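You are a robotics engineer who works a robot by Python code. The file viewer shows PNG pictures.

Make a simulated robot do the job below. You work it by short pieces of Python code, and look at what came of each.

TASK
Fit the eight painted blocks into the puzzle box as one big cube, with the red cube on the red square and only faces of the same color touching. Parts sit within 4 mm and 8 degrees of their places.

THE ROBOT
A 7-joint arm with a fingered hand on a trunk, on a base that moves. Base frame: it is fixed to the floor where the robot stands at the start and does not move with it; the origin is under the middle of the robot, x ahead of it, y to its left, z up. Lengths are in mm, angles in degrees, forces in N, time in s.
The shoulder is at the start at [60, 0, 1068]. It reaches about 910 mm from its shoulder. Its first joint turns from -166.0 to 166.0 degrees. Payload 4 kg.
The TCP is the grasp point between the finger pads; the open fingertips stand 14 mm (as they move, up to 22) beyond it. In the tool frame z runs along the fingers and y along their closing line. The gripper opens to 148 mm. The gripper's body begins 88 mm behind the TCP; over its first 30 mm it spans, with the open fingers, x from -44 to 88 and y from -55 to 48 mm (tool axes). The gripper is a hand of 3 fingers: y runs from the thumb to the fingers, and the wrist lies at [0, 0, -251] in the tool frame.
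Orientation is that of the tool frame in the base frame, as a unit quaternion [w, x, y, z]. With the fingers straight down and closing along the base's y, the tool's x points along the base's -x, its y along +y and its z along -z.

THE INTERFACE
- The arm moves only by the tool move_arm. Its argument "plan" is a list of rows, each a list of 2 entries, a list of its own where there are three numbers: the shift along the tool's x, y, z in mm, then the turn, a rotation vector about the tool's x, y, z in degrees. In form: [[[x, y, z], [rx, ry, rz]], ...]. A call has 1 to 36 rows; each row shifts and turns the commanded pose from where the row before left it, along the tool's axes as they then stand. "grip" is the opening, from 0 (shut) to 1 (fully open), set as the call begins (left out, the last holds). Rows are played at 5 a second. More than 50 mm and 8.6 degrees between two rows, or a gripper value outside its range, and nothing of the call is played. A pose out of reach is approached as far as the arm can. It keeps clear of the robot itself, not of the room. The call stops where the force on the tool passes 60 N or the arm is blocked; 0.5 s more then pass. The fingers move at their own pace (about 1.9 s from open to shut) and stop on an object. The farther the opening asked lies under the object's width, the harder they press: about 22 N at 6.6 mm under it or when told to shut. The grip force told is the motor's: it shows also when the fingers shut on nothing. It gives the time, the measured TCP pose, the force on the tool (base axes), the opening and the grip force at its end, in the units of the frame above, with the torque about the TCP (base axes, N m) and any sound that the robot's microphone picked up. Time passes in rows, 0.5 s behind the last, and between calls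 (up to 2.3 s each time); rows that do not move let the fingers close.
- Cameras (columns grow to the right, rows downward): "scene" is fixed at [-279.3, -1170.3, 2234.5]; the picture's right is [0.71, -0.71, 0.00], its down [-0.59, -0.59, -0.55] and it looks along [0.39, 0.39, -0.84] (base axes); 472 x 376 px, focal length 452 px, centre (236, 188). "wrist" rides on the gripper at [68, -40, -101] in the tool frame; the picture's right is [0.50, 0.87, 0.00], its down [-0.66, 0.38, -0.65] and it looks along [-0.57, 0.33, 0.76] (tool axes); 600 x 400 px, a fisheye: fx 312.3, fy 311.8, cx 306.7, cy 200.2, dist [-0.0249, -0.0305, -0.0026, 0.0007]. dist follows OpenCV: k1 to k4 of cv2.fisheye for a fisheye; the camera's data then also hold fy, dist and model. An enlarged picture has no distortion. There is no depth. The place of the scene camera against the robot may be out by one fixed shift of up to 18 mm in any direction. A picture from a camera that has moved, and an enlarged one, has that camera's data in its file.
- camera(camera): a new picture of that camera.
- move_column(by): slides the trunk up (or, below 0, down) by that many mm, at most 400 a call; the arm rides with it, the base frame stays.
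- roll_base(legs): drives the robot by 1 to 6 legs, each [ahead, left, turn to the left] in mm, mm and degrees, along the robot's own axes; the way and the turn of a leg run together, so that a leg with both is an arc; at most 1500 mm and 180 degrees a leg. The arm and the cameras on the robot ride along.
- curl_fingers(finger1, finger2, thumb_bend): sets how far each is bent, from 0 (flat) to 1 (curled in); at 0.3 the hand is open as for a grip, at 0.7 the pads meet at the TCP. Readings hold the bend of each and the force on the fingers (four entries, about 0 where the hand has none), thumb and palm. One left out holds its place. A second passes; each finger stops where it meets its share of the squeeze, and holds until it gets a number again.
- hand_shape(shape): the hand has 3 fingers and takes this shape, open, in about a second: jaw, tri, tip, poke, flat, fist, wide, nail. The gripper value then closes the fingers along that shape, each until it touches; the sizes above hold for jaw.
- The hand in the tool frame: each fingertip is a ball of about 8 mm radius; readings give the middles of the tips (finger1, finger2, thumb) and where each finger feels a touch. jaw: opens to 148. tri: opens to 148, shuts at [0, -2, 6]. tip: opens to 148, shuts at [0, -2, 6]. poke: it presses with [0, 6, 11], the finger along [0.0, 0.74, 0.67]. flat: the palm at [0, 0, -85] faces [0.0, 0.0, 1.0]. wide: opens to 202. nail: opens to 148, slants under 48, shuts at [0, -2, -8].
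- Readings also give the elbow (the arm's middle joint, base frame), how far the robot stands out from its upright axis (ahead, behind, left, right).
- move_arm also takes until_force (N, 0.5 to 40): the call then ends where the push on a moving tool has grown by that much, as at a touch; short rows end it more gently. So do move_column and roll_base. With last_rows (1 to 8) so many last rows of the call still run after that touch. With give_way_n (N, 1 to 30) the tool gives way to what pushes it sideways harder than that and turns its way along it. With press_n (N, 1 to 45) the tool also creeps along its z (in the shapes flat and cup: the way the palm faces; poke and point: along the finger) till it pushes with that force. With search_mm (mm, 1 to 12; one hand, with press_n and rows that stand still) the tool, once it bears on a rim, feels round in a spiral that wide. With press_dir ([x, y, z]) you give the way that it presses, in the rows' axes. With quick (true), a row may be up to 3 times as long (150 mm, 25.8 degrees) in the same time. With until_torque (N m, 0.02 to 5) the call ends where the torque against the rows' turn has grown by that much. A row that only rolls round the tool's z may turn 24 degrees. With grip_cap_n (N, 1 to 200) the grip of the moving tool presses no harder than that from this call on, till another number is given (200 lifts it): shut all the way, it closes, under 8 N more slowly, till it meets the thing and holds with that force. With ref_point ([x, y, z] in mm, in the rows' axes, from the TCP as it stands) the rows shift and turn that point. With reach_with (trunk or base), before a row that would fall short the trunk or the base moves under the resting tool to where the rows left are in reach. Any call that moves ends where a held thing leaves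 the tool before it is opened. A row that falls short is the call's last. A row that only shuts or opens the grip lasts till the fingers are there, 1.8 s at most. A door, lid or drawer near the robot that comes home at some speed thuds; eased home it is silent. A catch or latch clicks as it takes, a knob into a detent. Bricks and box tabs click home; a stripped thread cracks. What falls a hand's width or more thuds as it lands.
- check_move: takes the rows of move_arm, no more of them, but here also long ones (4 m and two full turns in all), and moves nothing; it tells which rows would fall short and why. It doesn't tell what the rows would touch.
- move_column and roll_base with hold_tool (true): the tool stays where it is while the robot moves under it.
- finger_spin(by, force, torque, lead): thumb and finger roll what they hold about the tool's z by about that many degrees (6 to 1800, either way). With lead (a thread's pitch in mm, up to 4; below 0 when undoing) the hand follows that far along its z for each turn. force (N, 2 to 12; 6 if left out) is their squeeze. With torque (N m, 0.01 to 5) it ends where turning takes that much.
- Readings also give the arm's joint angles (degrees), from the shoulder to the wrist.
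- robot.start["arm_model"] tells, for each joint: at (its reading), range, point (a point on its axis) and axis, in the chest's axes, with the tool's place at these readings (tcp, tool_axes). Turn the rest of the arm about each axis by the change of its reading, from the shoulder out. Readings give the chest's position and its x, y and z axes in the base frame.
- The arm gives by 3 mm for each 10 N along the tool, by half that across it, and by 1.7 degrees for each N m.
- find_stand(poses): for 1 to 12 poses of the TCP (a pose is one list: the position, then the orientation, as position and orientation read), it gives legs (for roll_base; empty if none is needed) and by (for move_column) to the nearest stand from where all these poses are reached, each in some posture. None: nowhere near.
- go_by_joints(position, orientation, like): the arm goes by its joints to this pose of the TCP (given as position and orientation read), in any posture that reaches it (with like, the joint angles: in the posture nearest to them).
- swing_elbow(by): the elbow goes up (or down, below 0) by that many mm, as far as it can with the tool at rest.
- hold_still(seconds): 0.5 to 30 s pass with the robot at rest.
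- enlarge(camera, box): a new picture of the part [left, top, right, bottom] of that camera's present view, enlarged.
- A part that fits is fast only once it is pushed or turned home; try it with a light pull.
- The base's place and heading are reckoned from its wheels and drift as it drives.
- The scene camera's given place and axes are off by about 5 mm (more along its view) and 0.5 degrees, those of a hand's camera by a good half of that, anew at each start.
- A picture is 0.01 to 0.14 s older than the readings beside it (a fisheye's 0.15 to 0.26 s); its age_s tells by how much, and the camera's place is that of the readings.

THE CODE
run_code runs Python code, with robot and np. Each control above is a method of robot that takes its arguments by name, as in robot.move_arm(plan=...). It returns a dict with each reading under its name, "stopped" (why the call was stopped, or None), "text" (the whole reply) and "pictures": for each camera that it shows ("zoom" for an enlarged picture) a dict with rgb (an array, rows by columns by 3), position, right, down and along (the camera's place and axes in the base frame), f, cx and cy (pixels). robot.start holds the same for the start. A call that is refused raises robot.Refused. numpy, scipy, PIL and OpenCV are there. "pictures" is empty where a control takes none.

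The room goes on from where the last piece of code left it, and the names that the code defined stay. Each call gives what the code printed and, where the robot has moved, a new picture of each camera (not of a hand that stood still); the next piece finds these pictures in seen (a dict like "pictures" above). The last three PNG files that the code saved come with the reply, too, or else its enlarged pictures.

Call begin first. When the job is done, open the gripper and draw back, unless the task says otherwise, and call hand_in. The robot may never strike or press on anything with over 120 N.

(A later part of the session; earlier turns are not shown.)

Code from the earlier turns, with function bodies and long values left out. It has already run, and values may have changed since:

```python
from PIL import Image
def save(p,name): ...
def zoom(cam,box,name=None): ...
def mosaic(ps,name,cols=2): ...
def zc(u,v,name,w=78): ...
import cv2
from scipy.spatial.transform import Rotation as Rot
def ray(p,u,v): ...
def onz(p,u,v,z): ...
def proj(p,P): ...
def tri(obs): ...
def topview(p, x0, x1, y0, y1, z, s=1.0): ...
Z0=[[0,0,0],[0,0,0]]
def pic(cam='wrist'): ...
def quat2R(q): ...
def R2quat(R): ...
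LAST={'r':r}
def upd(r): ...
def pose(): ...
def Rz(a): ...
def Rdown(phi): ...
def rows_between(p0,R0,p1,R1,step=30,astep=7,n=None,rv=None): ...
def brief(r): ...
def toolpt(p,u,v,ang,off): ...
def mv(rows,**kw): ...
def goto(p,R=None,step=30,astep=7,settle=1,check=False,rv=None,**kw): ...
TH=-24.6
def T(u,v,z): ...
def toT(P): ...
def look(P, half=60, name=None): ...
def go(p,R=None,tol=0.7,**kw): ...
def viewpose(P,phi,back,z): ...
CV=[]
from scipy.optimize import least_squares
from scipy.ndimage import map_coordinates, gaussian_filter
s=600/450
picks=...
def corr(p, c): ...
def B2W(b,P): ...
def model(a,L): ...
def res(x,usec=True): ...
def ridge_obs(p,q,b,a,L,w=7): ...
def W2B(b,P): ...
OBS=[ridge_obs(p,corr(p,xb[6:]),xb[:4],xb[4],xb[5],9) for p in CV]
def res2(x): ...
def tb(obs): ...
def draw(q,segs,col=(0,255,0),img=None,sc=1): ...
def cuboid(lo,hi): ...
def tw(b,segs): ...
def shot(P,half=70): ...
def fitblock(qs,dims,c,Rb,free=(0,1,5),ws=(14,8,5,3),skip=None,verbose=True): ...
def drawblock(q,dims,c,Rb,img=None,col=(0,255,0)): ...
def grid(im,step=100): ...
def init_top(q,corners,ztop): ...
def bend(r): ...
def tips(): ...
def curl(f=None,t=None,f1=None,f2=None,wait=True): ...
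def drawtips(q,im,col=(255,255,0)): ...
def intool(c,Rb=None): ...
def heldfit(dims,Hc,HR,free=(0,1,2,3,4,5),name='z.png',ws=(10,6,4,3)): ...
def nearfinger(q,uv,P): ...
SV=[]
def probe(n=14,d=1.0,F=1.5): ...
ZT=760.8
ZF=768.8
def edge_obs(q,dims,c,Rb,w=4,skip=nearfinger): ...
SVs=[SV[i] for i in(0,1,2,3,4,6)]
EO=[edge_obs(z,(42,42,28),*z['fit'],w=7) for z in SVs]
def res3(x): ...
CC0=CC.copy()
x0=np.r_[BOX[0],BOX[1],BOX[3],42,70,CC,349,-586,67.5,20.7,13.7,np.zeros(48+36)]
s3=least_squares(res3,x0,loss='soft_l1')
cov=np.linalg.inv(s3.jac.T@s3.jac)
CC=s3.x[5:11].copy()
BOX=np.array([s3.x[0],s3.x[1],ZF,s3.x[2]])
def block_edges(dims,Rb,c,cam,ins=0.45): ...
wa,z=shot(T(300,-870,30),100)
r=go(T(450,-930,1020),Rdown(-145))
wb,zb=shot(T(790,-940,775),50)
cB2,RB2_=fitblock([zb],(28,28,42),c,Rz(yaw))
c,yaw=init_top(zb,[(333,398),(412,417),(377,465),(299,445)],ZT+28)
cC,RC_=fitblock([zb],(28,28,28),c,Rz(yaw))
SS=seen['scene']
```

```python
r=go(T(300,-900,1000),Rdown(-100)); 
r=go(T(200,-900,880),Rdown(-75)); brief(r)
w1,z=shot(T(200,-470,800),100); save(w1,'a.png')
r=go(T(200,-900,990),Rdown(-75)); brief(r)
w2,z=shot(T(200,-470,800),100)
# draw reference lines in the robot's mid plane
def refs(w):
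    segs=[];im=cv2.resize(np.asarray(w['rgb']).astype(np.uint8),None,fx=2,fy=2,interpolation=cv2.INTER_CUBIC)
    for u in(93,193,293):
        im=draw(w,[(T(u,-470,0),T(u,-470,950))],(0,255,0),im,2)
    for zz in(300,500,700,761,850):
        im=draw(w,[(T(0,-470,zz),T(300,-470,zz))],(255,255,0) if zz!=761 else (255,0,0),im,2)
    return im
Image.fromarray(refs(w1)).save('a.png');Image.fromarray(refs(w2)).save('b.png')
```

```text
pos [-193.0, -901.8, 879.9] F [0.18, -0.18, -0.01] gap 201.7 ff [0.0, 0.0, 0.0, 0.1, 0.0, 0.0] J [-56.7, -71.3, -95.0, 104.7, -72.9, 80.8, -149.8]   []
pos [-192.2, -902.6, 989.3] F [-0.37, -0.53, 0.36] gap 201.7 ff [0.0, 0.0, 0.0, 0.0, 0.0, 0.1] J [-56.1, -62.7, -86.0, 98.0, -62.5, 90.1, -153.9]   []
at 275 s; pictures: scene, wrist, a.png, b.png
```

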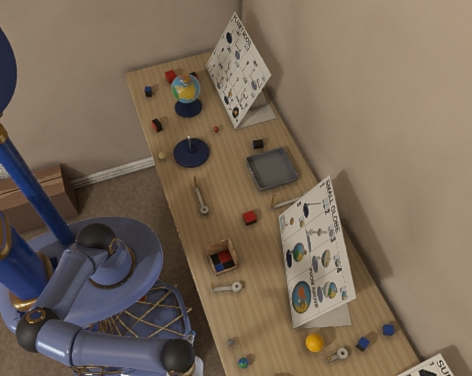

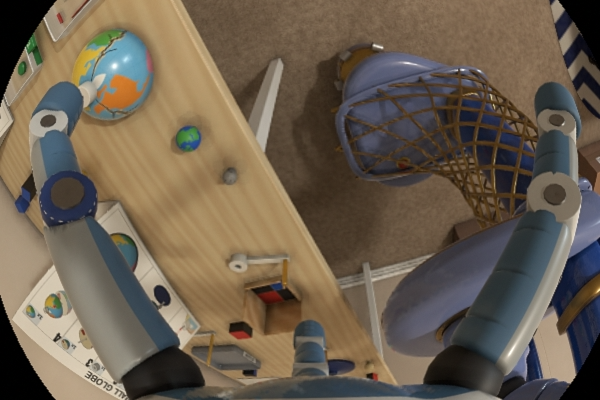

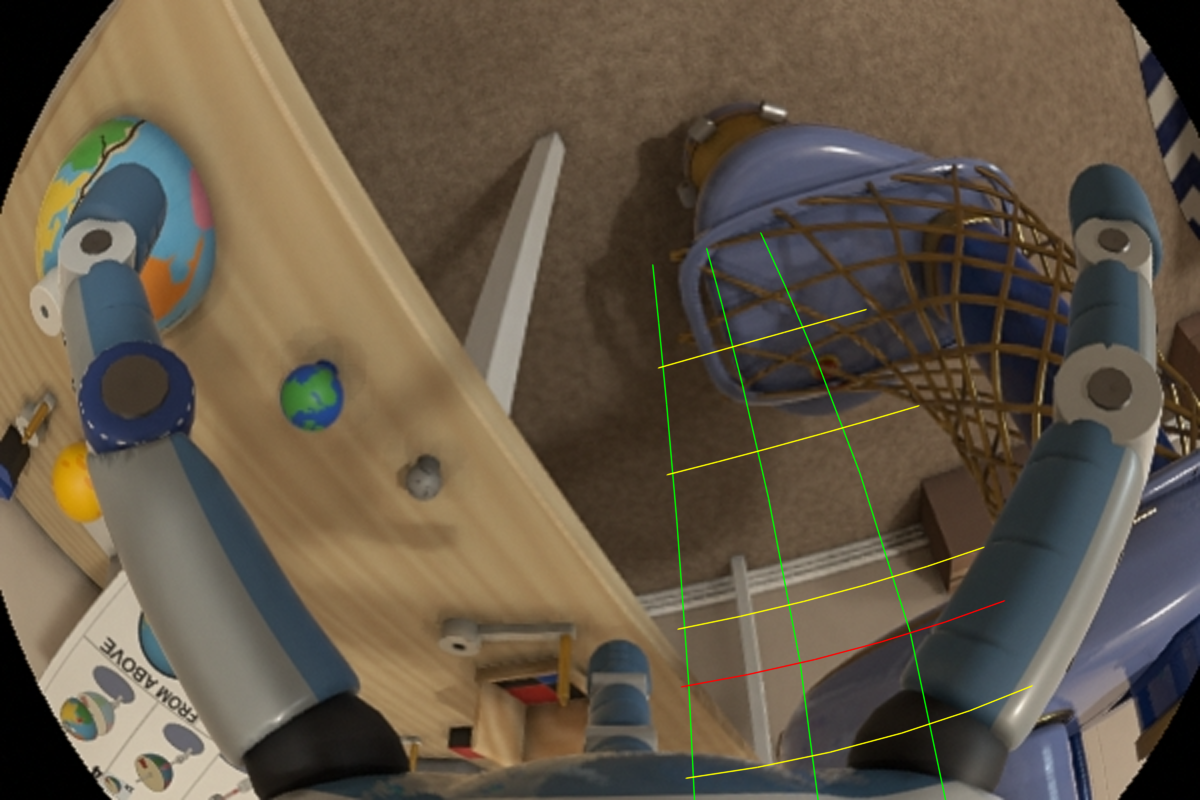

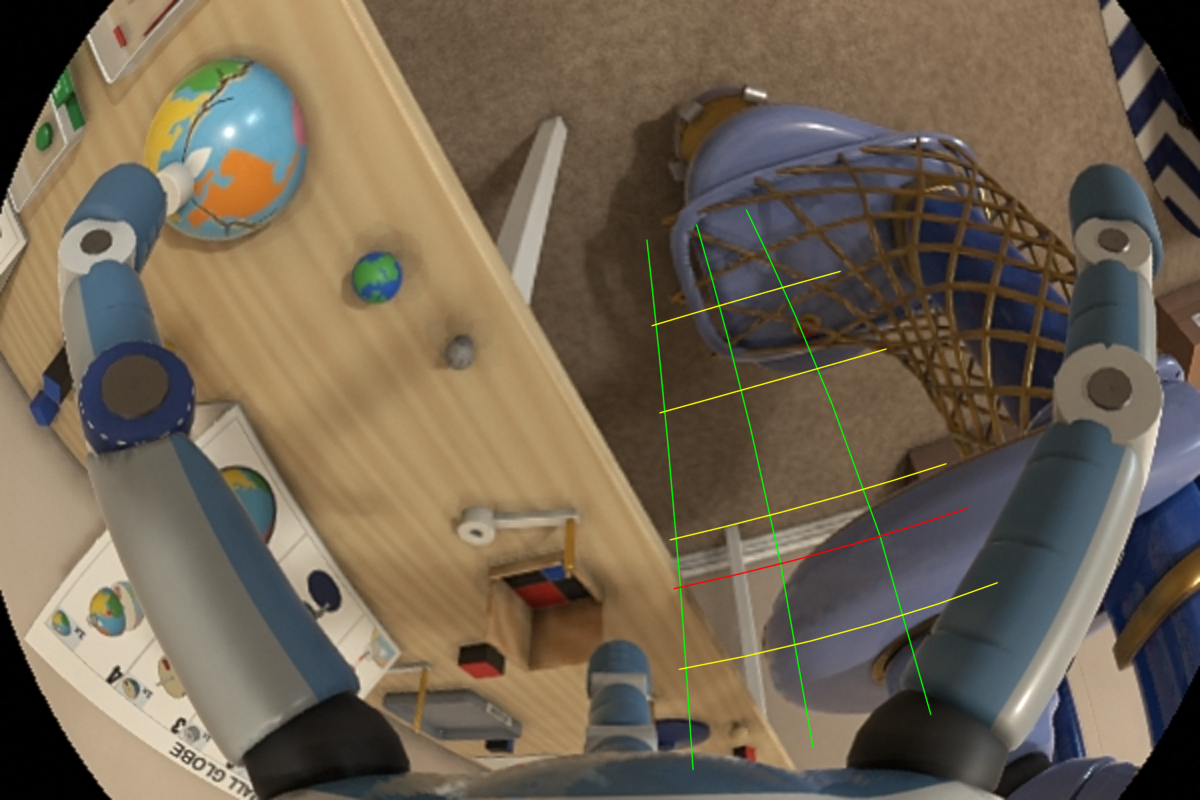

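```python
r=go(T(330,-760,1000),Rdown(-130)); brief(r)
r=upd(robot.move_column(by=70)); brief(r); print(r['trunk travel left (down, up)'])
r=upd(robot.roll_base(legs=[[0,-585,0]])); print(r['stopped'],r['robot x, y, heading'],toT(r['chest position']),toT(r['position']),r['stands out'])
r=go(T(250,-1380,1070),Rdown(-80)); brief(r)
w,z=shot(T(345,-734,20),100); save(w,'a.png')
```

```text
pos [-15.5, -826.9, 1000.9] F [-0.03, -0.07, -0.36] gap 201.7 ff [0.0, 0.0, 0.1, 0.0, 0.0, 0.1] J [-71.1, -44.6, -90.7, 109.6, -46.8, 75.7, -79.3]   []
pos [-15.1, -826.8, 1069.8] F [0.3, 0.7, -0.4] gap 201.7 ff [0.0, 0.0, 0.0, 0.0, 0.1, 0.0] J [-71.1, -45.4, -90.1, 109.5, -47.4, 76.4, -78.8]   []
[-572.0, 18.0]
None [-438.4, -955.0, -23.1] [    0.17 -1053.99  1137.5 ] [  340.89 -1340.79  1071.3 ] [453.0, 310.0, 318.0, 410.0]
pos [-347.2, -1357.9, 1069.7] F [-0.35, 0.02, -0.28] gap 201.7 ff [0.0, 0.0, 0.0, 0.0, 0.0, 0.1] J [-54.6, -58.1, -78.6, 114.2, -56.3, 86.1, -132.3]   []
at 289 s; pictures: scene, wrist, a.png
```

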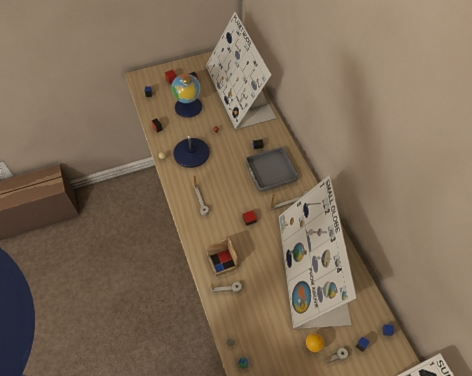

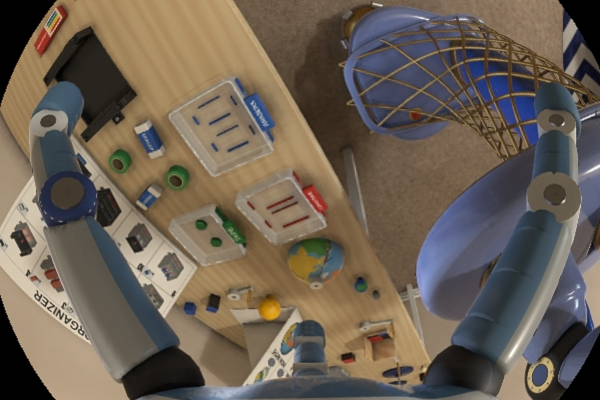

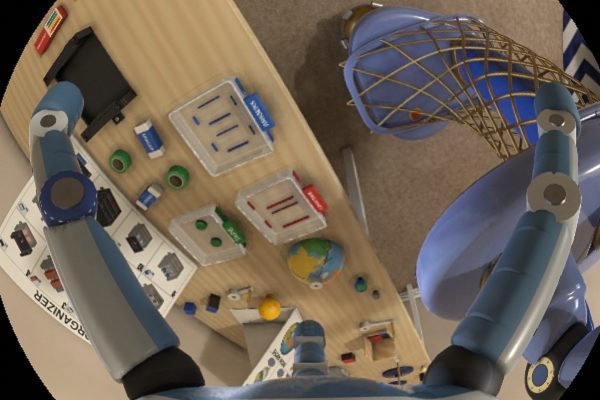

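```python
print('foot',toT(onz(w,347,149,20)),'edge',toT(onz(w,270,57,ZT)),toT(onz(w,345,187,ZT)),toT(onz(w,400,305,ZT)))
print('earth',toT(onz(w,361,284,ZT+15)),'was',toT([-28.67,-943.71,0]),'globe',toT(onz(w,315,260,ZT+48)))
print('wheel R',toT(onz(w,372,4,50)),toT(onz(w,343,20,50)),toT(onz(w,340,45,50)),'base L',toT(onz(w,425,138,150)),'rim',toT(onz(w,345,70,250)),toT(onz(w,372,128,250)))
print('chest front',toT(onz(w,417,275,920)))
```

```text
foot [ 360.8  -752.35   20.  ] edge [  304.79 -1382.6    760.8 ] [  297.14 -1134.77   760.8 ] [ 299.51 -688.12  760.8 ]
earth [ 358.42 -866.77  775.8 ] was [ 366.78 -869.99    0.  ] globe [  399.22 -1033.3    808.8 ]
wheel R [   44.25 -1298.85    50.  ] [  164.29 -1278.43    50.  ] [  212.58 -1194.16    50.  ] base L [  40.09 -756.45  150.  ] rim [  230.96 -1160.12   250.  ] [ 223.96 -935.52  250.  ]
chest front [  224.92 -1060.26   920.  ]
at 289 s; pictures: none, as the robot has not moved
```

```python
r=go(T(350,-1200,1070),Rdown(-110))
r=upd(robot.move_column(by=12))
r=upd(robot.roll_base(legs=[[100,0,0]])); print(r['stopped'],r['robot x, y, heading'],toT(r['chest position']),toT(r['position']),r['stands out'])
r=go(T(540,-1000,1000),Rdown(-130)); brief(r); print(toT(r['elbow']))
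wa,za=shot(T(790,-935,775),60)
r=go(T(560,-1080,1000),Rdown(-100)); brief(r); print(toT(r['elbow']))
wb,zb=shot(T(790,-935,775),60)
mosaic([za,zb],'m.png'); mosaic([cv2.resize(np.asarray(x['rgb']),None,fx=1.5,fy=1.5,interpolation=cv2.INTER_CUBIC) for x in (wa,wb)],'m2.png')
```

```text
None [-350.7, -997.6, -23.3] [   99.03 -1051.08  1147.1 ] [  450.73 -1197.79  1082.2 ] [453.0, 331.0, 317.0, 309.0]
pos [74.9, -1133.9, 1000.3] F [-0.01, -0.72, 0.12] gap 201.7 ff [0.0, 0.0, 0.0, 0.0, 0.0, 0.0] J [-130.6, -35.1, -110.7, 119.3, -41.0, 54.4, -30.6]   []
[  320.57 -1176.54  1415.4 ]
pos [58.1, -1216.2, 999.8] F [0.07, 0.02, -0.05] gap 201.7 ff [0.0, 0.0, 0.0, 0.1, 0.0, 0.0] J [-118.3, -43.7, -105.5, 115.4, -49.3, 61.5, -67.0]   []
[  309.59 -1239.53  1382.5 ]
at 303 s; pictures: scene, wrist, m.png, m2.png
```

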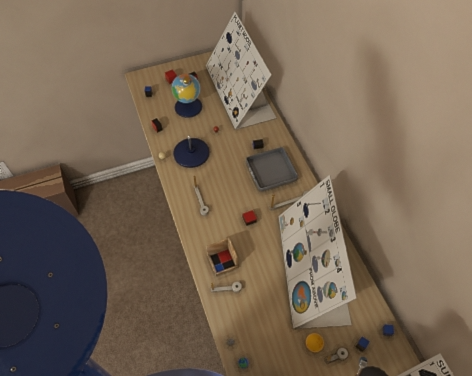

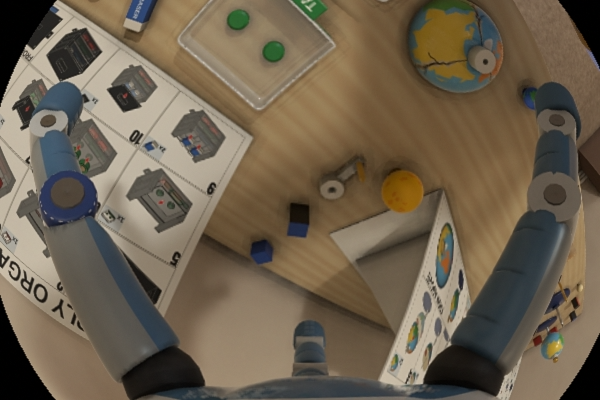

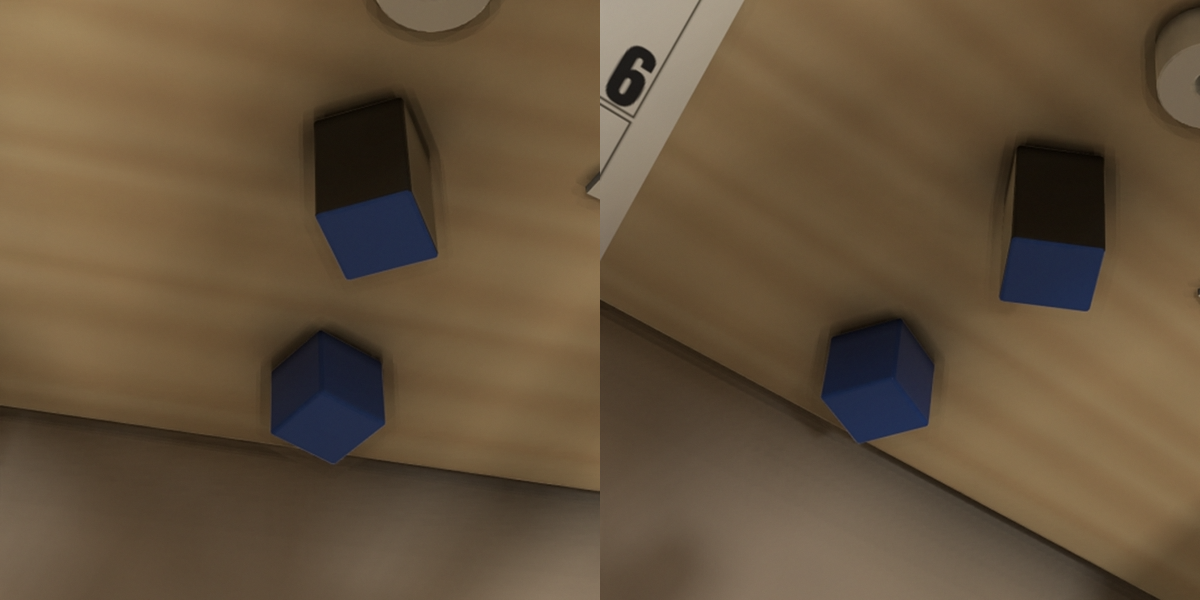

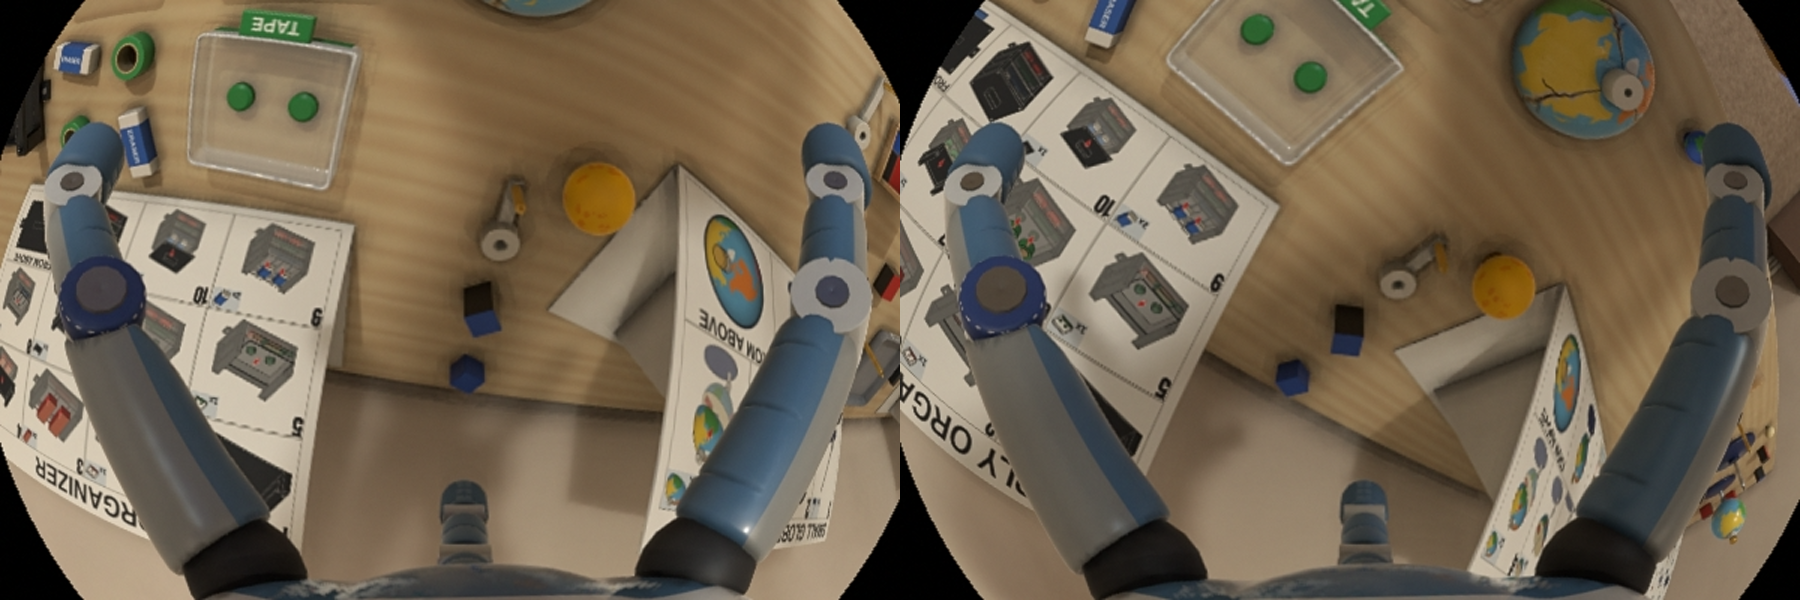

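```python
def line2(pa,a1,a2,pb,b1,b2,zs):
    oa,d1=ray(pa,*a1);_,d2=ray(pa,*a2); na=np.cross(d1,d2)
    ob,d1=ray(pb,*b1);_,d2=ray(pb,*b2); nb=np.cross(d1,d2)
    return [toT(np.linalg.solve(np.array([na,nb,[0,0,1]]),[na@oa,nb@ob,z])) for z in zs]
k=1/1.5
print('sign2',line2(wa,(678*k,166*k),(645*k,540*k),wb,(663*k,285*k),(573*k,570*k),[765,900,1000,1030]))
print('sign3',line2(wa,(353*k,224*k),(304*k,540*k),wb,(379*k,205*k),(248*k,470*k),[765,900,1000,1030]))
print('base plate corner',toT(onz(wa,548*k,310*k,ZT)),'strut foot',toT(onz(wa,616*k,333*k,ZT)),'sign2 bot',toT(onz(wa,678*k,166*k,ZT)),'sign3 bot',toT(onz(wa,353*k,224*k,ZT)))
print('pin top',toT(tri([(wa,520*k,210*k),(wb,543*k,268*k)])[0]),'hub',toT(tri([(wa,500*k,243*k),(wb,497*k,285*k)])[0]),'sun',toT(tri([(wa,599*k,199*k),(wb,604*k,287*k)])[0]))
print('back edge',toT(onz(za,10,408,ZT)),toT(onz(za,590,490,ZT)))
c,yaw=init_top(za,[(316,214),(410,190),(438,256),(347,280)],ZT+42); c[2]=ZT+21
cB2,RB2_=fitblock([za,zb],(28,28,42),c,Rz(yaw)); print(toT(cB2))
c,yaw=init_top(za,[(324,392),(385,424),(334,464),(272,432)],ZT+28); c[2]=ZT+14
cC,RC_=fitblock([za,zb],(28,28,28),c,Rz(yaw)); print(toT(cC))
# scene camera shift from known points (first stand frame)
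for zz in(960,980,1000,1020): print(zz,toT(onz(seen['scene'],355,298,zz)),toT(onz(seen['scene'],440,354,zz)))
print(toT(onz(seen['scene'],363,342,ZT+42)),toT(onz(seen['scene'],292,328,ZT)))
```

```text
sign2 [array([ 557.7, -805.9,  765. ]), array([ 626.56, -829.38,  900.  ]), array([ 677.56, -846.78, 1000.  ]), array([ 692.86, -852.  , 1030.  ])]
sign3 [array([  684.59, -1059.26,   765.  ]), array([  764.3 , -1055.05,   900.  ]), array([  823.34, -1051.93,  1000.  ]), array([  841.06, -1050.99,  1030.  ])]
base plate corner [ 733.32 -861.12  760.8 ] strut foot [ 745.79 -775.74  760.8 ] sign2 bot [ 551.88 -807.33  760.8 ] sign3 bot [  681.93 -1059.38   760.8 ]
pin top [ 615.11 -935.45  796.77] hub [ 665.55 -933.33  770.11] sun [ 590.32 -878.65  793.12]
back edge [  879.06 -1018.76   760.8 ] [ 872.39 -805.11  760.8 ]
sides [26.6, 26.2, 26.8, 26.8] c [  276.29 -1150.05   802.8 ] yaw 99.7
fit c [  276.33 -1151.24   781.8 ] ypr [104.96   0.     0.  ] n 140 med 0.74
[ 730.49 -931.72  781.8 ]
sides [25.4, 26.2, 26.4, 25.9] c [  372.08 -1179.36   788.8 ] yaw 41.1
fit c [  372.94 -1180.56   774.8 ] ypr [44.28  0.    0.  ] n 130 med 0.67
[ 830.54 -918.16  774.8 ]
960 [ 713.86 -879.4   960.  ] [  854.85 -1098.89   960.  ]
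980 [ 706.32 -884.12  980.  ] [  845.1  -1100.17   980.  ]
1000 [ 698.78 -888.85 1000.  ] [  835.34 -1101.45  1000.  ]
1020 [ 691.23 -893.57 1020.  ] [  825.59 -1102.73  1020.  ]
[ 728.64 -975.48  802.8 ] [ 549.16 -850.3   760.8 ]
at 303 s; pictures: none, as the robot has not moved
```

```python
def Rx(a): return Rot.from_euler('x',a,degrees=True).as_matrix()
def Ry(a): return Rot.from_euler('y',a,degrees=True).as_matrix()
def gripR(phi,ax=0,ay=0): return Rdown(phi)@Rx(ax)@Ry(ay)
def fingerchain(r):
    rs=[8,21,29,41,60,82]
    dj=np.array([np.interp(r,rs,[23,33.5,39.5,49,65,81]),np.interp(r,rs,[-11,-14,-15,-16.5,-17,-17])])
    mj=np.array([np.interp(r,rs,[46,51,54,60,66,70]),np.interp(r,rs,[-38,-42,-43,-46,-49,-50])])
    return [np.array([r,6.]),dj,mj,np.array([37,-89.])]
def handspheres(rf,rt,rf2=None):
    out=[]
    for name,ang,r in(('f1',30,rf),('f2',150,rf if rf2 is None else rf2),('th',-90,rt)):
        ch=fingerchain(r); e=np.array([np.cos(np.radians(ang)),np.sin(np.radians(ang))])
        for k,(A,B) in enumerate(zip(ch[:-1],ch[1:])):
            for t in np.linspace(0,1,5)[:-1]:
                P=A+(B-A)*t; out.append((name+str(k),np.r_[e*P[0],P[1]],8.0 if (k==0 and t==0) else 9.0))
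    for zz in(-100,-120):
        for a in range(0,360,30): out.append(('palm',np.array([40*np.cos(np.radians(a)),40*np.sin(np.radians(a)),zz]),15))
    for zz in range(-140,-251,-20): out.append(('tube',np.array([0,0,zz*1.]),45))
    out.append(('wrist',np.array([0,0,-251.]),55))
    out.append(('cam',np.array([73,-43,-108.]),21)); out.append(('cam',np.array([55,-32,-118.]),15))
    return out
def d_rect(P,O,A,B):
    d=P-O; a=np.clip(d@A/(A@A),0,1); b=np.clip(d@B/(B@B),0,1); return np.linalg.norm(d-a[:,None]*A-b[:,None]*B,axis=1)
def d_seg(P,A,B):
    A=np.array(A,float);B=np.array(B,float); t=np.clip((P-A)@(B-A)/max((B-A)@(B-A),1e-9),0,1); return np.linalg.norm(P-A-t[:,None]*(B-A),axis=1)
def d_box(P,c,Rb,dims):
    l=np.abs((P-c)@Rb)-np.array(dims)/2; return np.linalg.norm(np.maximum(l,0),axis=1)+np.minimum(l.max(1),0)
OBST={}
def clearance(p,R,rf,rt,obst=None,arm=True,rf2=None):
    sp=handspheres(rf,rt,rf2); P=np.array([p+R@s[1] for s in sp]); rad=np.array([s[2] for s in sp]); nm=[s[0] for s in sp]
    if arm:
        wr=p+R@np.array([0,0,-251.]); r=LAST['r']; sh=np.array(r['chest position'])+60*np.array(r['chest axes'][0])
        L=np.linalg.norm(wr-sh); d=(wr-sh)/L; up=np.array([0,0,1.])-d[2]*d; up/=np.linalg.norm(up); side=np.cross(d,up)
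        el=(wr+sh)/2+np.sqrt(max(333**2-L*L/4,0))*(0.7*up+0.7*side)
        ex=np.linspace(wr,el,10); P=np.r_[P,ex]; rad=np.r_[rad,np.full(10,48)]; nm+=['fore']*10
    out={}
    for k,f in (obst or OBST).items():
        d=f(P)-rad; i=np.argmin(d); out[k]=(round(float(d[i]),1),nm[i])
    return out
def pathclear(poses,rf,rt,obst=None,n=8,**kw):
    best={}
    for (p0,R0),(p1,R1) in zip(poses[:-1],poses[1:]):
        rv=Rot.from_matrix(R0.T@R1).as_rotvec()
        for t in np.linspace(0,1,n):
            c=clearance(p0+(p1-p0)*t,R0@Rot.from_rotvec(rv*t).as_matrix(),rf,rt,obst,**kw)
            for k,v in c.items():
                if k not in best or v[0]<best[k][0]: best[k]=v
    return best
OBST={'sign2':lambda P:d_rect(P,T(552,-807,761),T(141,-45,269),T(130,420,0)),
'sign3':lambda P:d_rect(P,T(682,-1059,761),T(159,8,269),T(20,-420,0)),
'wall':lambda P:878-toT(P)[:,0],'table':lambda P:P[:,2]-ZT,
'pin':lambda P:d_seg(P,T(615,-935,761),T(615,-935,805))-4,'hub':lambda P:d_seg(P,T(666,-933,765),T(666,-933,765))-15,
'sun':lambda P:d_seg(P,T(592,-879,790),T(592,-879,790))-30,'BB2':lambda P:d_box(P,cB2,RB2_,(28,28,42)),
'globe':lambda P:d_seg(P,T(400,-975,810),T(400,-975,810))-60,'tape':lambda P:d_box(P,T(610,-1130,781),Rz(TH),(120,130,45))}
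def grasp_pose(c,dims,phi,ax,ay,rf,hmid,width,gap=0,side=0):
    # pose such that the two fingers touch the far face; hmid: height of the grip line's middle over the block's centre
    R=gripR(phi,ax,ay); t=np.array([np.cos(np.radians(phi)),np.sin(np.radians(phi)),0]); xs=Rdown(phi)[:,0]
    fm=c-t*(width/2+7+gap)+xs*side+np.array([0,0,hmid-(width+14)/2*np.tan(np.radians(ax))])
    return fm-R@np.array([0,rf/2+1,6]),R
phiC=44.28-90
for ax,ay in[(10,-15),(8,-12),(5,-15),(10,-8)]:
    pg,Rg=grasp_pose(cC,(28,28,28),phiC,ax,ay,10.5,3.5,28,gap=3)
    pre=pg+np.array([0,0,50]); pre2=pre+T(-150,0,40); pre3=T(560,-980,950)
    wr=pg-251*Rg[:,2]; sh=np.array(LAST['r']['chest position'])+60*np.array(LAST['r']['chest axes'][0])
    print(ax,ay,toT(pg),'reach',np.linalg.norm(wr-sh),pathclear([(pre3,Rg),(pre2,Rg),(pre,Rg),(pg,Rg)],10.5,47))
```

```text
10 -15 [ 812.4  -912.82  781.39] reach 610.0414678939424 {'sign2': (32.5, 'f22'), 'sign3': (18.4, 'cam'), 'wall': (11.1, 'th1'), 'table': (3.7, 'f10'), 'pin': (59.5, 'f10'), 'hub': (70.4, 'f10'), 'sun': (66.5, 'f10'), 'BB2': (15.0, 'f12'), 'globe': (131.9, 'f11'), 'tape': (128.9, 'f12')}
8 -12 [ 812.71 -912.61  782.03] reach 622.3952722591533 {'sign2': (31.2, 'f22'), 'sign3': (21.9, 'cam'), 'wall': (8.6, 'th2'), 'table': (4.8, 'f10'), 'pin': (60.8, 'f10'), 'hub': (71.4, 'f10'), 'sun': (67.2, 'f10'), 'BB2': (15.6, 'f12'), 'globe': (132.9, 'f10'), 'tape': (132.5, 'f12')}
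5 -15 [ 812.93 -913.02  782.78] reach 627.5741244890984 {'sign2': (33.7, 'f22'), 'sign3': (16.1, 'cam'), 'wall': (6.6, 'th2'), 'table': (5.4, 'f10'), 'pin': (61.2, 'f10'), 'hub': (71.9, 'f10'), 'sun': (67.6, 'f10'), 'BB2': (17.9, 'f12'), 'globe': (132.7, 'f10'), 'tape': (130.4, 'f12')}
10 -8 [ 812.63 -912.14  781.53] reach 623.5244664345994 {'sign2': (22.2, 'palm'), 'sign3': (30.1, 'cam'), 'wall': (9.4, 'th2'), 'table': (4.7, 'f10'), 'pin': (60.8, 'f10'), 'hub': (71.2, 'f10'), 'sun': (67.1, 'f10'), 'BB2': (14.0, 'f12'), 'globe': (133.4, 'f10'), 'tape': (135.9, 'f12')}
at 303 s; pictures: none, as the robot has not moved
```

```python
r=upd(robot.hand_shape(shape='jaw')); r=mv([Z0]*9,grip=0.2,grip_cap_n=5)
r=curl(f=11,t=47)
AX,AY=10,-11
pg,Rg=grasp_pose(cC,(28,28,28),phiC,AX,AY,10.5,3.5,28,gap=3)
pre=pg+np.array([0,0,45])+T(-5,-3,0); pre2=pre+T(-150,-5,40); pre3=T(560,-960,950)
r=go(pre3,Rg); brief(r); print(toT(r['elbow']))
r=goto(pre2,Rg,step=15,settle=2); brief(r); print(toT(r['elbow']))
r=goto((pre+pre2)/2,Rg,step=5,settle=3,until_force=4); brief(r); print(toT(r['elbow']))
print(clearance(*pose(),10.5,47))
w,z=shot(cC,70); c2,R2=fitblock([z],(28,28,28),cC,RC_,skip=nearfinger); Image.fromarray(drawblock(z,(28,28,28),c2,R2)).save('z.png')
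p=zc(370,335,'sz',150)
```

```text
tips [[10.4, 6.3, 6.2], [-9.8, 6.2, 6.1], [-0.9, -49.3, 5.6]] bend [0.68, 0.68, 0.48] ff [0.0, 0.0, 0.1, 0.1, 0.1, 0.1] grip 0.0 None
pos [110.0, -1107.0, 951.4] F [-0.38, -0.2, 0.09] gap 40.7 ff [0.0, 0.0, 0.0, 0.1, 0.0, 0.1] J [-128.5, -49.0, -104.8, 129.3, -75.8, 44.4, -85.8]   []
[  353.44 -1226.49  1360.5 ]
pos [212.1, -1109.1, 865.2] F [0.08, -0.21, -0.31] gap 40.7 ff [0.1, 0.0, 0.0, 0.0, 0.0, 0.1] J [-147.4, -65.1, -118.8, 107.2, -83.3, 45.9, -88.1]   []
[  447.45 -1182.46  1272.1 ]
pos [284.7, -1139.3, 846.5] F [0.04, 0.12, 0.44] gap 40.7 ff [0.1, 0.0, 0.0, 0.0, 0.1, 0.0] J [-153.5, -74.0, -118.9, 86.6, -78.3, 50.6, -102.9]   []
[  470.52 -1159.36  1222.2 ]
{'sign2': (41.2, 'tube'), 'sign3': (49.4, 'cam'), 'wall': (89.4, 'th2'), 'table': (69.3, 'f10'), 'pin': (89.1, 'f12'), 'hub': (71.7, 'f10'), 'sun': (106.4, 'f11'), 'BB2': (27.3, 'f10'), 'globe': (226.9, 'palm'), 'tape': (125.6, 'f12')}
fit c [  377.94 -1180.16   774.8 ] ypr [40.58  0.    0.  ] n 77 med 0.39
Traceback (most recent call last):
  File "code37", line 12, in <module>
    p=zc(370,335,'sz',150)
  File "code2", line 17, in zc
    return zoom('scene',[u-w/2,v-h/2,u+w/2,v+h/2],name)
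  File "code2", line 4, in zoom
    r=robot.enlarge(camera=cam,box=[int(b) for b in box]); p=r['pictures']['zoom']
Refused: 394 is not a number from 0 to 376
at 323 s; pictures: scene, wrist, z.png
```

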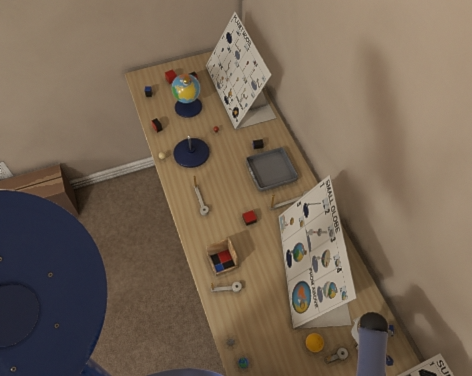

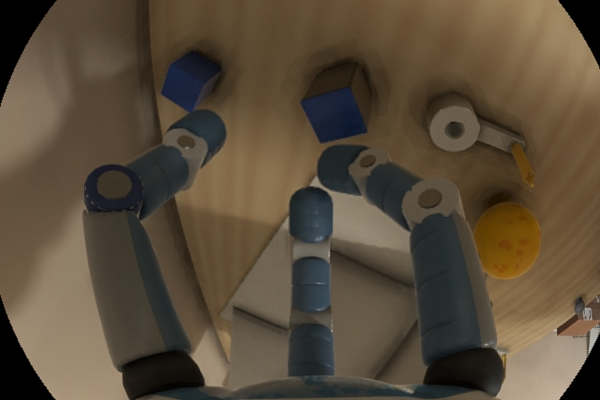

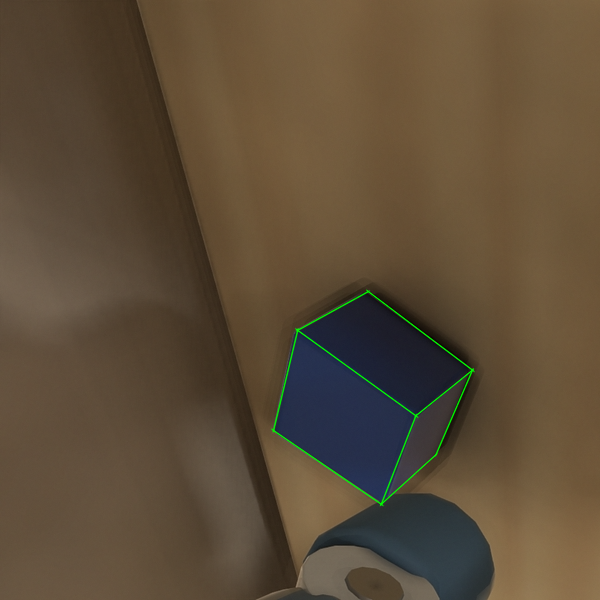

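```python
z1=z; cC,RC_=c2,R2
print('edge',toT(onz(z,137,0,ZT)),toT(onz(z,290,560,ZT)))
phiC=41.5-90
pg,Rg=grasp_pose(cC,(28,28,28),phiC,AX,AY,10.5,3.5,28,gap=4)
pre=pg+np.array([0,0,40])+T(-3,-2,0)
r=goto(pre,Rg,step=5,settle=3,until_force=4); brief(r); print(toT(r['elbow']))
print(clearance(*pose(),10.5,49))
w,z=shot(cC,70); c2,R2=fitblock([z],(28,28,28),cC,RC_,skip=nearfinger,ws=(20,14,8,5,3)); Image.fromarray(drawtips(z,drawblock(z,(28,28,28),c2,R2))).save('z.png')
fitblock([z,z1],(28,28,28),c2,R2,free=(0,1,2,5),skip=nearfinger)
p=zoom('scene',[300,280,420,376],'sz')
```

```text
edge [ 883.12 -975.95  760.8 ] [ 880.55 -847.94  760.8 ]
pos [359.8, -1167.5, 821.6] F [0.27, -0.29, -0.39] gap 40.7 ff [0.1, 0.0, 0.1, 0.1, 0.1, 0.0] J [-163.5, -84.3, -117.6, 59.2, -74.6, 55.4, -116.4]   []
[  494.39 -1108.18  1163.8 ]
{'sign2': (56.4, 'wrist'), 'sign3': (30.5, 'cam'), 'wall': (9.5, 'th1'), 'table': (44.3, 'f10'), 'pin': (146.1, 'f12'), 'hub': (107.6, 'f12'), 'sun': (157.3, 'f12'), 'BB2': (36.1, 'f11'), 'globe': (282.2, 'fore'), 'tape': (152.9, 'f12')}
fit c [  377.42 -1180.44   774.8 ] ypr [41.91  0.    0.  ] n 57 med 0.47
fit c [  377.32 -1180.54   775.3 ] ypr [41.57  0.    0.  ] n 131 med 0.55
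at 328 s; pictures: scene, wrist, z.png, sz.png
```

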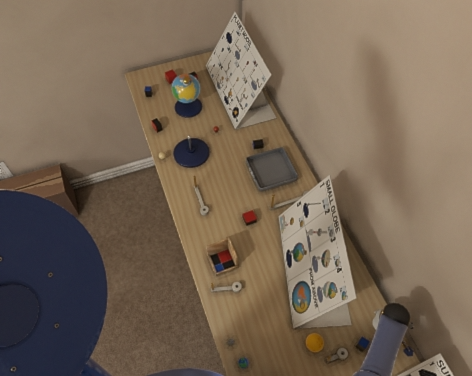

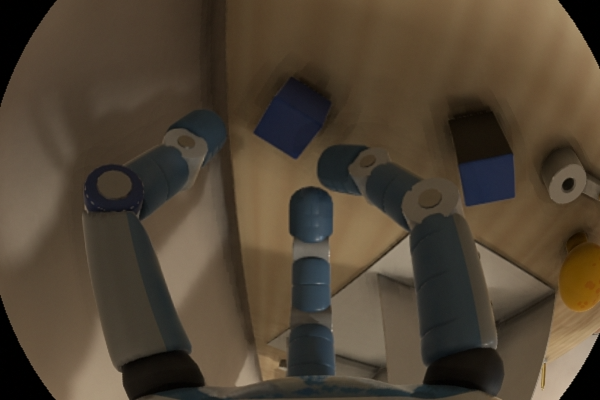

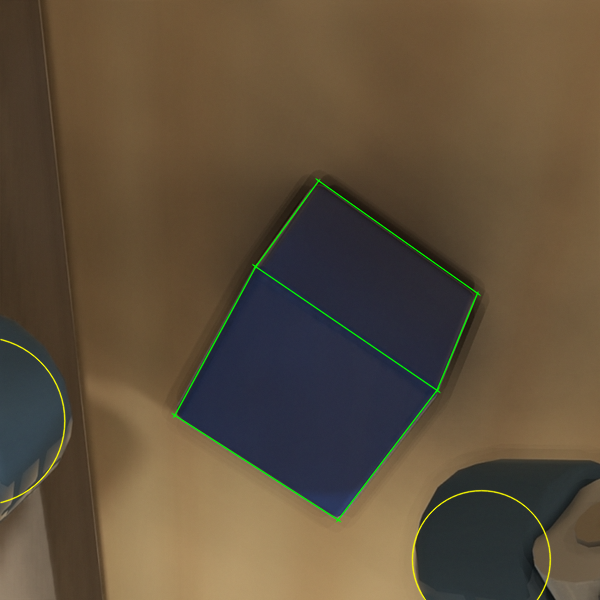

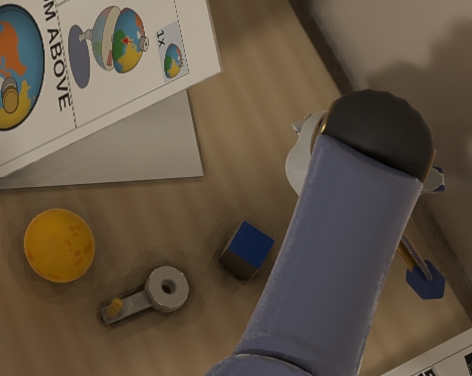

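```python
cC=np.array([377.4,-1180.5,ZT+14]); RC_=Rz(41.7); phiC=41.7-90
pg,Rg=grasp_pose(cC,(28,28,28),phiC,AX,AY,10.5,3.5,28,gap=4)
print(toT(pg))
c=goto(pg,Rg,step=5,check=True)
OBST['cube']=lambda P:d_box(P,cC,RC_,(28,28,28))
print(pathclear([pose(),(pg+[0,0,30],Rg),(pg,Rg)],11.5,49))
```

```text
[ 815.91 -909.31  781.48]
would fall short: row 1, 3, 5, 7, 9 (row 1: joint 1, 2 at its end (1 is at the shoulder); short by 5.0 mm and 0.0 degrees; another posture of the arm reaches the last pose; with reach_with the robot looks for a place from which the rows are in reach)
fingertips at the last pose, as now bent (base frame): [[355.0, -1169.0, 773.0], [369.0, -1155.0, 777.0], [398.0, -1202.0, 785.0]]
{'sign2': (50.9, 'wrist'), 'sign3': (30.5, 'cam'), 'wall': (6.7, 'th1'), 'table': (4.0, 'f10'), 'pin': (134.2, 'palm'), 'hub': (89.1, 'f12'), 'sun': (140.2, 'palm'), 'BB2': (13.3, 'f12'), 'globe': (254.8, 'fore'), 'tape': (143.8, 'cam'), 'cube': (2.2, 'f10')}
at 328 s; pictures: scene, wrist
```

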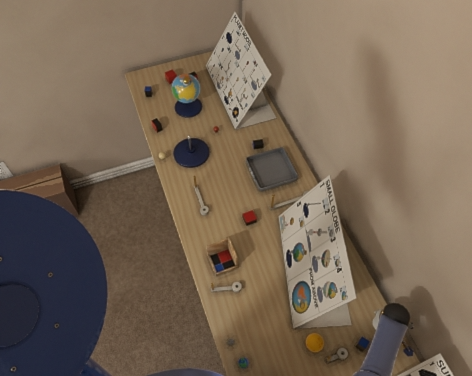

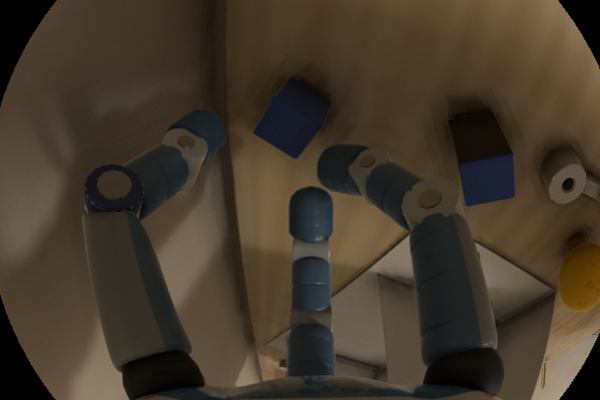

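```python
p,R=pose()
r=goto(p+T(-80,-5,30),R,step=10); r=goto(T(660,-945,880),R,step=15); r=goto(T(560,-960,960),R,step=20); brief(r)
r=go(T(470,-1050,1130),Rdown(-100)); brief(r)
J=np.array(r['joint angles']); p,R=pose()
try:
    r=upd(robot.go_by_joints(position=p.tolist(),orientation=R2quat(R),like=[0,0,0,110,0,70,J[6]])); brief(r); print(toT(r['elbow']))
except robot.Refused as e: print(e)
```

```text
pos [109.3, -1106.4, 961.5] F [0.8, 0.5, -0.3] gap 40.7 ff [0.0, 0.1, 0.0, 0.0, 0.0, 0.0] J [-128.5, -46.7, -104.1, 128.9, -72.7, 44.4, -85.3]   []
pos [-8.6, -1150.6, 1131.5] F [-0.15, -0.39, -0.22] gap 40.7 ff [0.1, 0.0, 0.1, 0.1, 0.0, 0.0] J [-90.8, -33.4, -68.9, 120.9, -32.4, 75.1, -68.7]   []
pos [-9.0, -1150.3, 1131.9] F [-0.5, 0.6, 0.0] gap 40.7 ff [0.1, 0.0, 0.0, 0.0, 0.0, 0.0] J [-28.3, -6.9, -27.4, 121.1, -3.7, 64.8, -101.0]   []
[  160.94 -1068.59  1481.5 ]
at 340 s; pictures: scene, wrist
```

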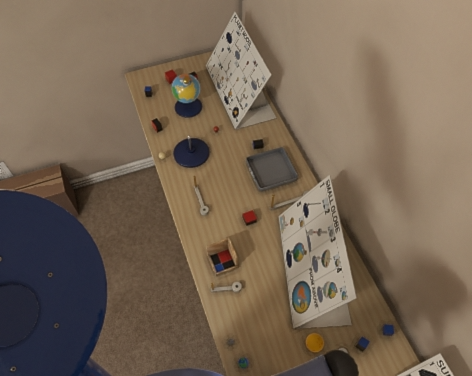

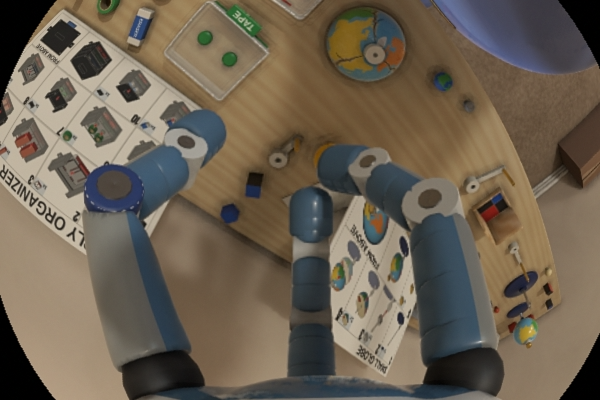

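```python
r=go(T(540,-1000,1050),Rdown(-100)); brief(r)
r=go(T(560,-960,950),Rg); brief(r); print(toT(r['elbow']))
pre=pg+np.array([0,0,40])+T(-3,-2,0); pre2=pre+T(-150,-8,45)
r=goto(pre2,Rg,step=15,settle=2); brief(r); print(toT(r['elbow']))
p,R=pose(); rows=rows_between(p,R,pre,Rg,step=15)+rows_between(pre,Rg,pg,Rg,step=10)
print(robot.check_move(plan=rows)['text'])
```

```text
pos [74.2, -1134.7, 1049.7] F [-0.3, 0.03, -0.15] gap 40.7 ff [0.1, 0.0, 0.0, 0.1, 0.0, 0.1] J [-28.2, 13.1, -25.1, 115.5, 6.9, 53.1, -103.7]   []
pos [110.0, -1106.4, 949.9] F [0.13, 0.26, 0.18] gap 40.7 ff [0.0, 0.0, 0.0, 0.0, 0.0, 0.1] J [-11.6, 20.1, -2.8, 128.8, 15.1, 17.0, -160.7]   []
[  308.03 -1018.96  1451.3 ]
pos [220.6, -1112.4, 867.1] F [0.55, -0.27, 0.05] gap 40.7 ff [0.0, 0.0, 0.1, 0.1, 0.0, 0.0] J [-10.7, 43.5, 1.2, 105.4, 8.4, 16.6, -152.1]   []
[ 412.18 -993.49 1366.3 ]
every row is in reach
fingertips at the last pose, as now bent (base frame): [[355.0, -1168.0, 773.0], [369.0, -1154.0, 776.0], [398.0, -1201.0, 784.0]]
at 348 s; pictures: scene, wrist
```

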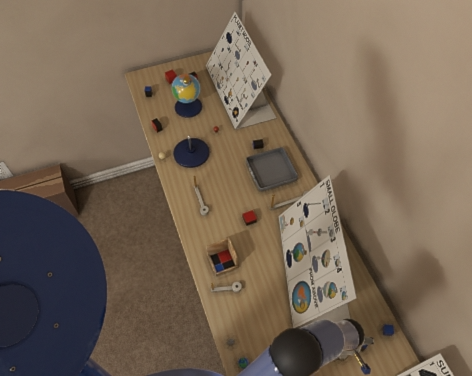

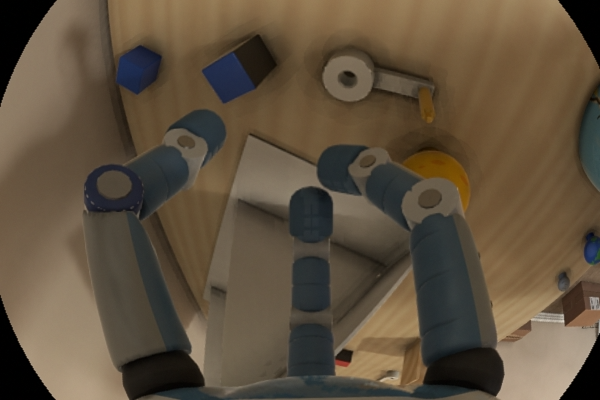

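```python
r=goto(pre,Rg,step=5,settle=3,until_force=4); brief(r); print(toT(r['elbow']))
w,z=shot(cC,70); cC,RC_=fitblock([z],(28,28,28),cC,RC_,skip=nearfinger,ws=(20,14,8,5,3))
pg,Rg=grasp_pose(cC,(28,28,28),phiC,AX,AY,10.5,3.5,28,gap=4)
r=go(pg+[0,0,26],Rg); brief(r)
r=goto(pg,Rg,step=4,settle=3,until_force=2.5); brief(r)
w,z=shot(cC,80); c2,R2=fitblock([z],(28,28,28),cC,RC_,skip=nearfinger,ws=(14,8,5,3)); Image.fromarray(drawtips(z,drawblock(z,(28,28,28),c2,R2))).save('z.png')
def tips_in_block(c,Rb):
    p,R=pose(); return (tips()@R.T+p-c)@Rb
print(tips_in_block(c2,R2))
```

```text
pos [362.1, -1167.0, 822.3] F [0.0, -0.15, -0.24] gap 40.7 ff [0.0, 0.0, 0.0, 0.1, 0.1, 0.1] J [-9.1, 69.5, 0.7, 57.9, 4.4, 38.4, -149.7]   []
[ 483.45 -989.89 1234.4 ]
fit c [  377.96 -1180.19   774.8 ] ypr [42.25  0.    0.  ] n 57 med 0.41
pos [363.7, -1163.8, 806.4] F [-0.36, -0.1, -0.03] gap 40.7 ff [0.0, 0.1, 0.0, 0.0, 0.0, 0.0] J [-9.1, 71.4, 0.9, 56.7, 4.1, 37.4, -149.4]   []
pos [362.0, -1166.7, 782.5] F [-0.03, -0.08, -0.05] gap 40.7 ff [0.1, 0.0, 0.1, 0.0, 0.0, 0.0] J [-8.6, 74.8, 1.5, 54.3, 3.8, 36.8, -150.0]   []
fit c [  377.03 -1179.93   774.8 ] ypr [42.24  0.    0.  ] n 57 med 0.48
[[-11.27  24.77  -1.29]
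 [  8.56  25.26   2.55]
 [ -0.5  -29.6   10.86]]
at 361 s; pictures: scene, wrist, z.png
```

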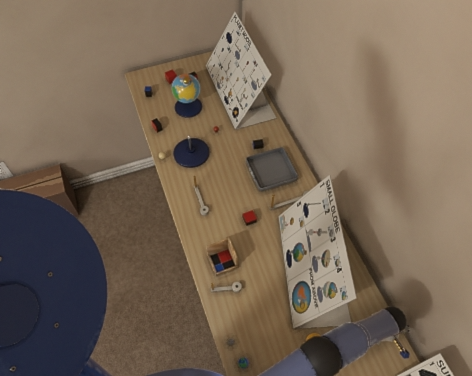

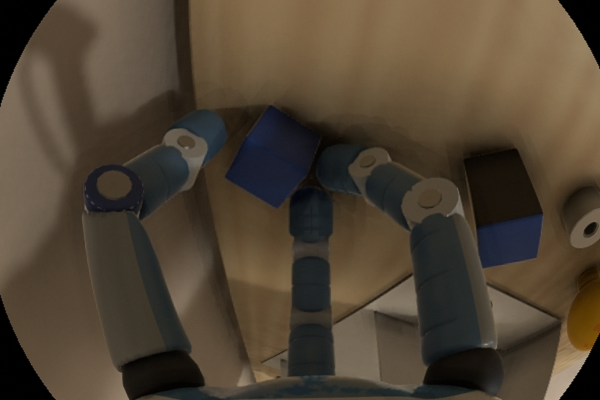

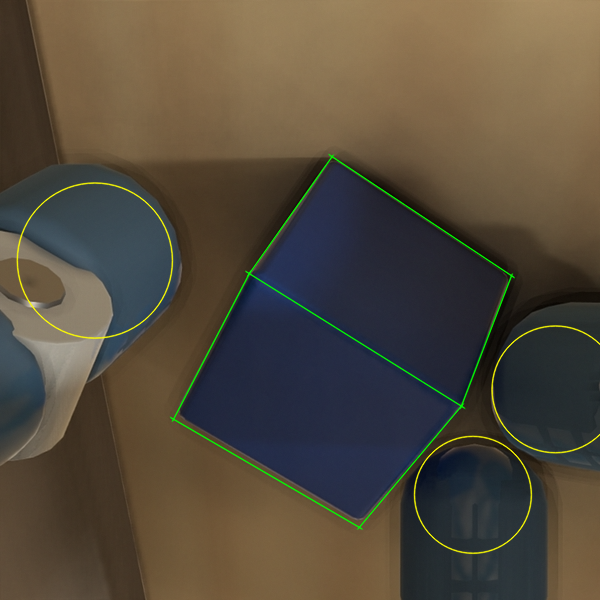

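```python
def shift(d,n=None,settle=2,**kw):
    p,R=pose(); d=np.array(d,float); n=n or max(1,int(np.ceil(np.linalg.norm(d)/4)))
    rows=[[(R.T@d/n).tolist(),[0,0,0]]]*n+[Z0]*settle
    while rows:
        r=mv(rows[:36],**kw); rows=rows[36:]
        if r['stopped']: break
    return r
r=shift(R2@np.array([1.0,-2.7,-2.0]),settle=3); print(tips_in_block(c2,R2))
r=curl(t=27)
w,z=shot(cC,80); c3,R3=fitblock([z],(28,28,28),c2,R2,skip=nearfinger,ws=(20,14,8,5,3)); print(tips_in_block(c3,R3))
Hc,HR=intool(c3,R3)
r=shift([0,0,20]); brief(r)
Hc2,HR2=heldfit((28,28,28),Hc,HR); print(Hc)
```

```text
[[-10.46  22.83  -4.19]
 [  9.36  23.31  -0.35]
 [  0.31 -31.54   7.96]]
tips [[11.0, 6.8, 6.5], [-9.8, 6.2, 6.1], [-0.1, -35.8, 6.8]] bend [0.68, 0.68, 0.56] ff [1.6, 1.4, 0.1, 0.0, 2.7, 0.0] grip 2.6 [[11.4, -1.2, 7.1], [-9.6, -1.3, 6.9], [0.3, -28.9, 5.5]]
fit c [  377.27 -1179.03   774.8 ] ypr [44.47  0.    0.  ] n 48 med 0.48
[[-10.9   23.33  -4.28]
 [  9.45  22.6    0.05]
 [ -1.73 -18.77   4.75]]
pos [364.8, -1168.4, 800.3] F [0.21, -0.01, -0.21] gap 27.9 ff [1.5, 1.3, 0.0, 0.0, 2.7, 0.0] J [-8.3, 73.0, 1.7, 54.6, 3.4, 38.3, -149.9]   [('touch', [[10.6, -1.3, 7.3], [-10.1, -1.4, 7.2], [0.0, -30.1, 5.1]])]
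held at [  0.68 -14.77   9.07] rot change [ 1.63 -4.55  2.15]
[ -0.74 -16.44   8.41]
at 367 s; pictures: scene, wrist, z.png
```

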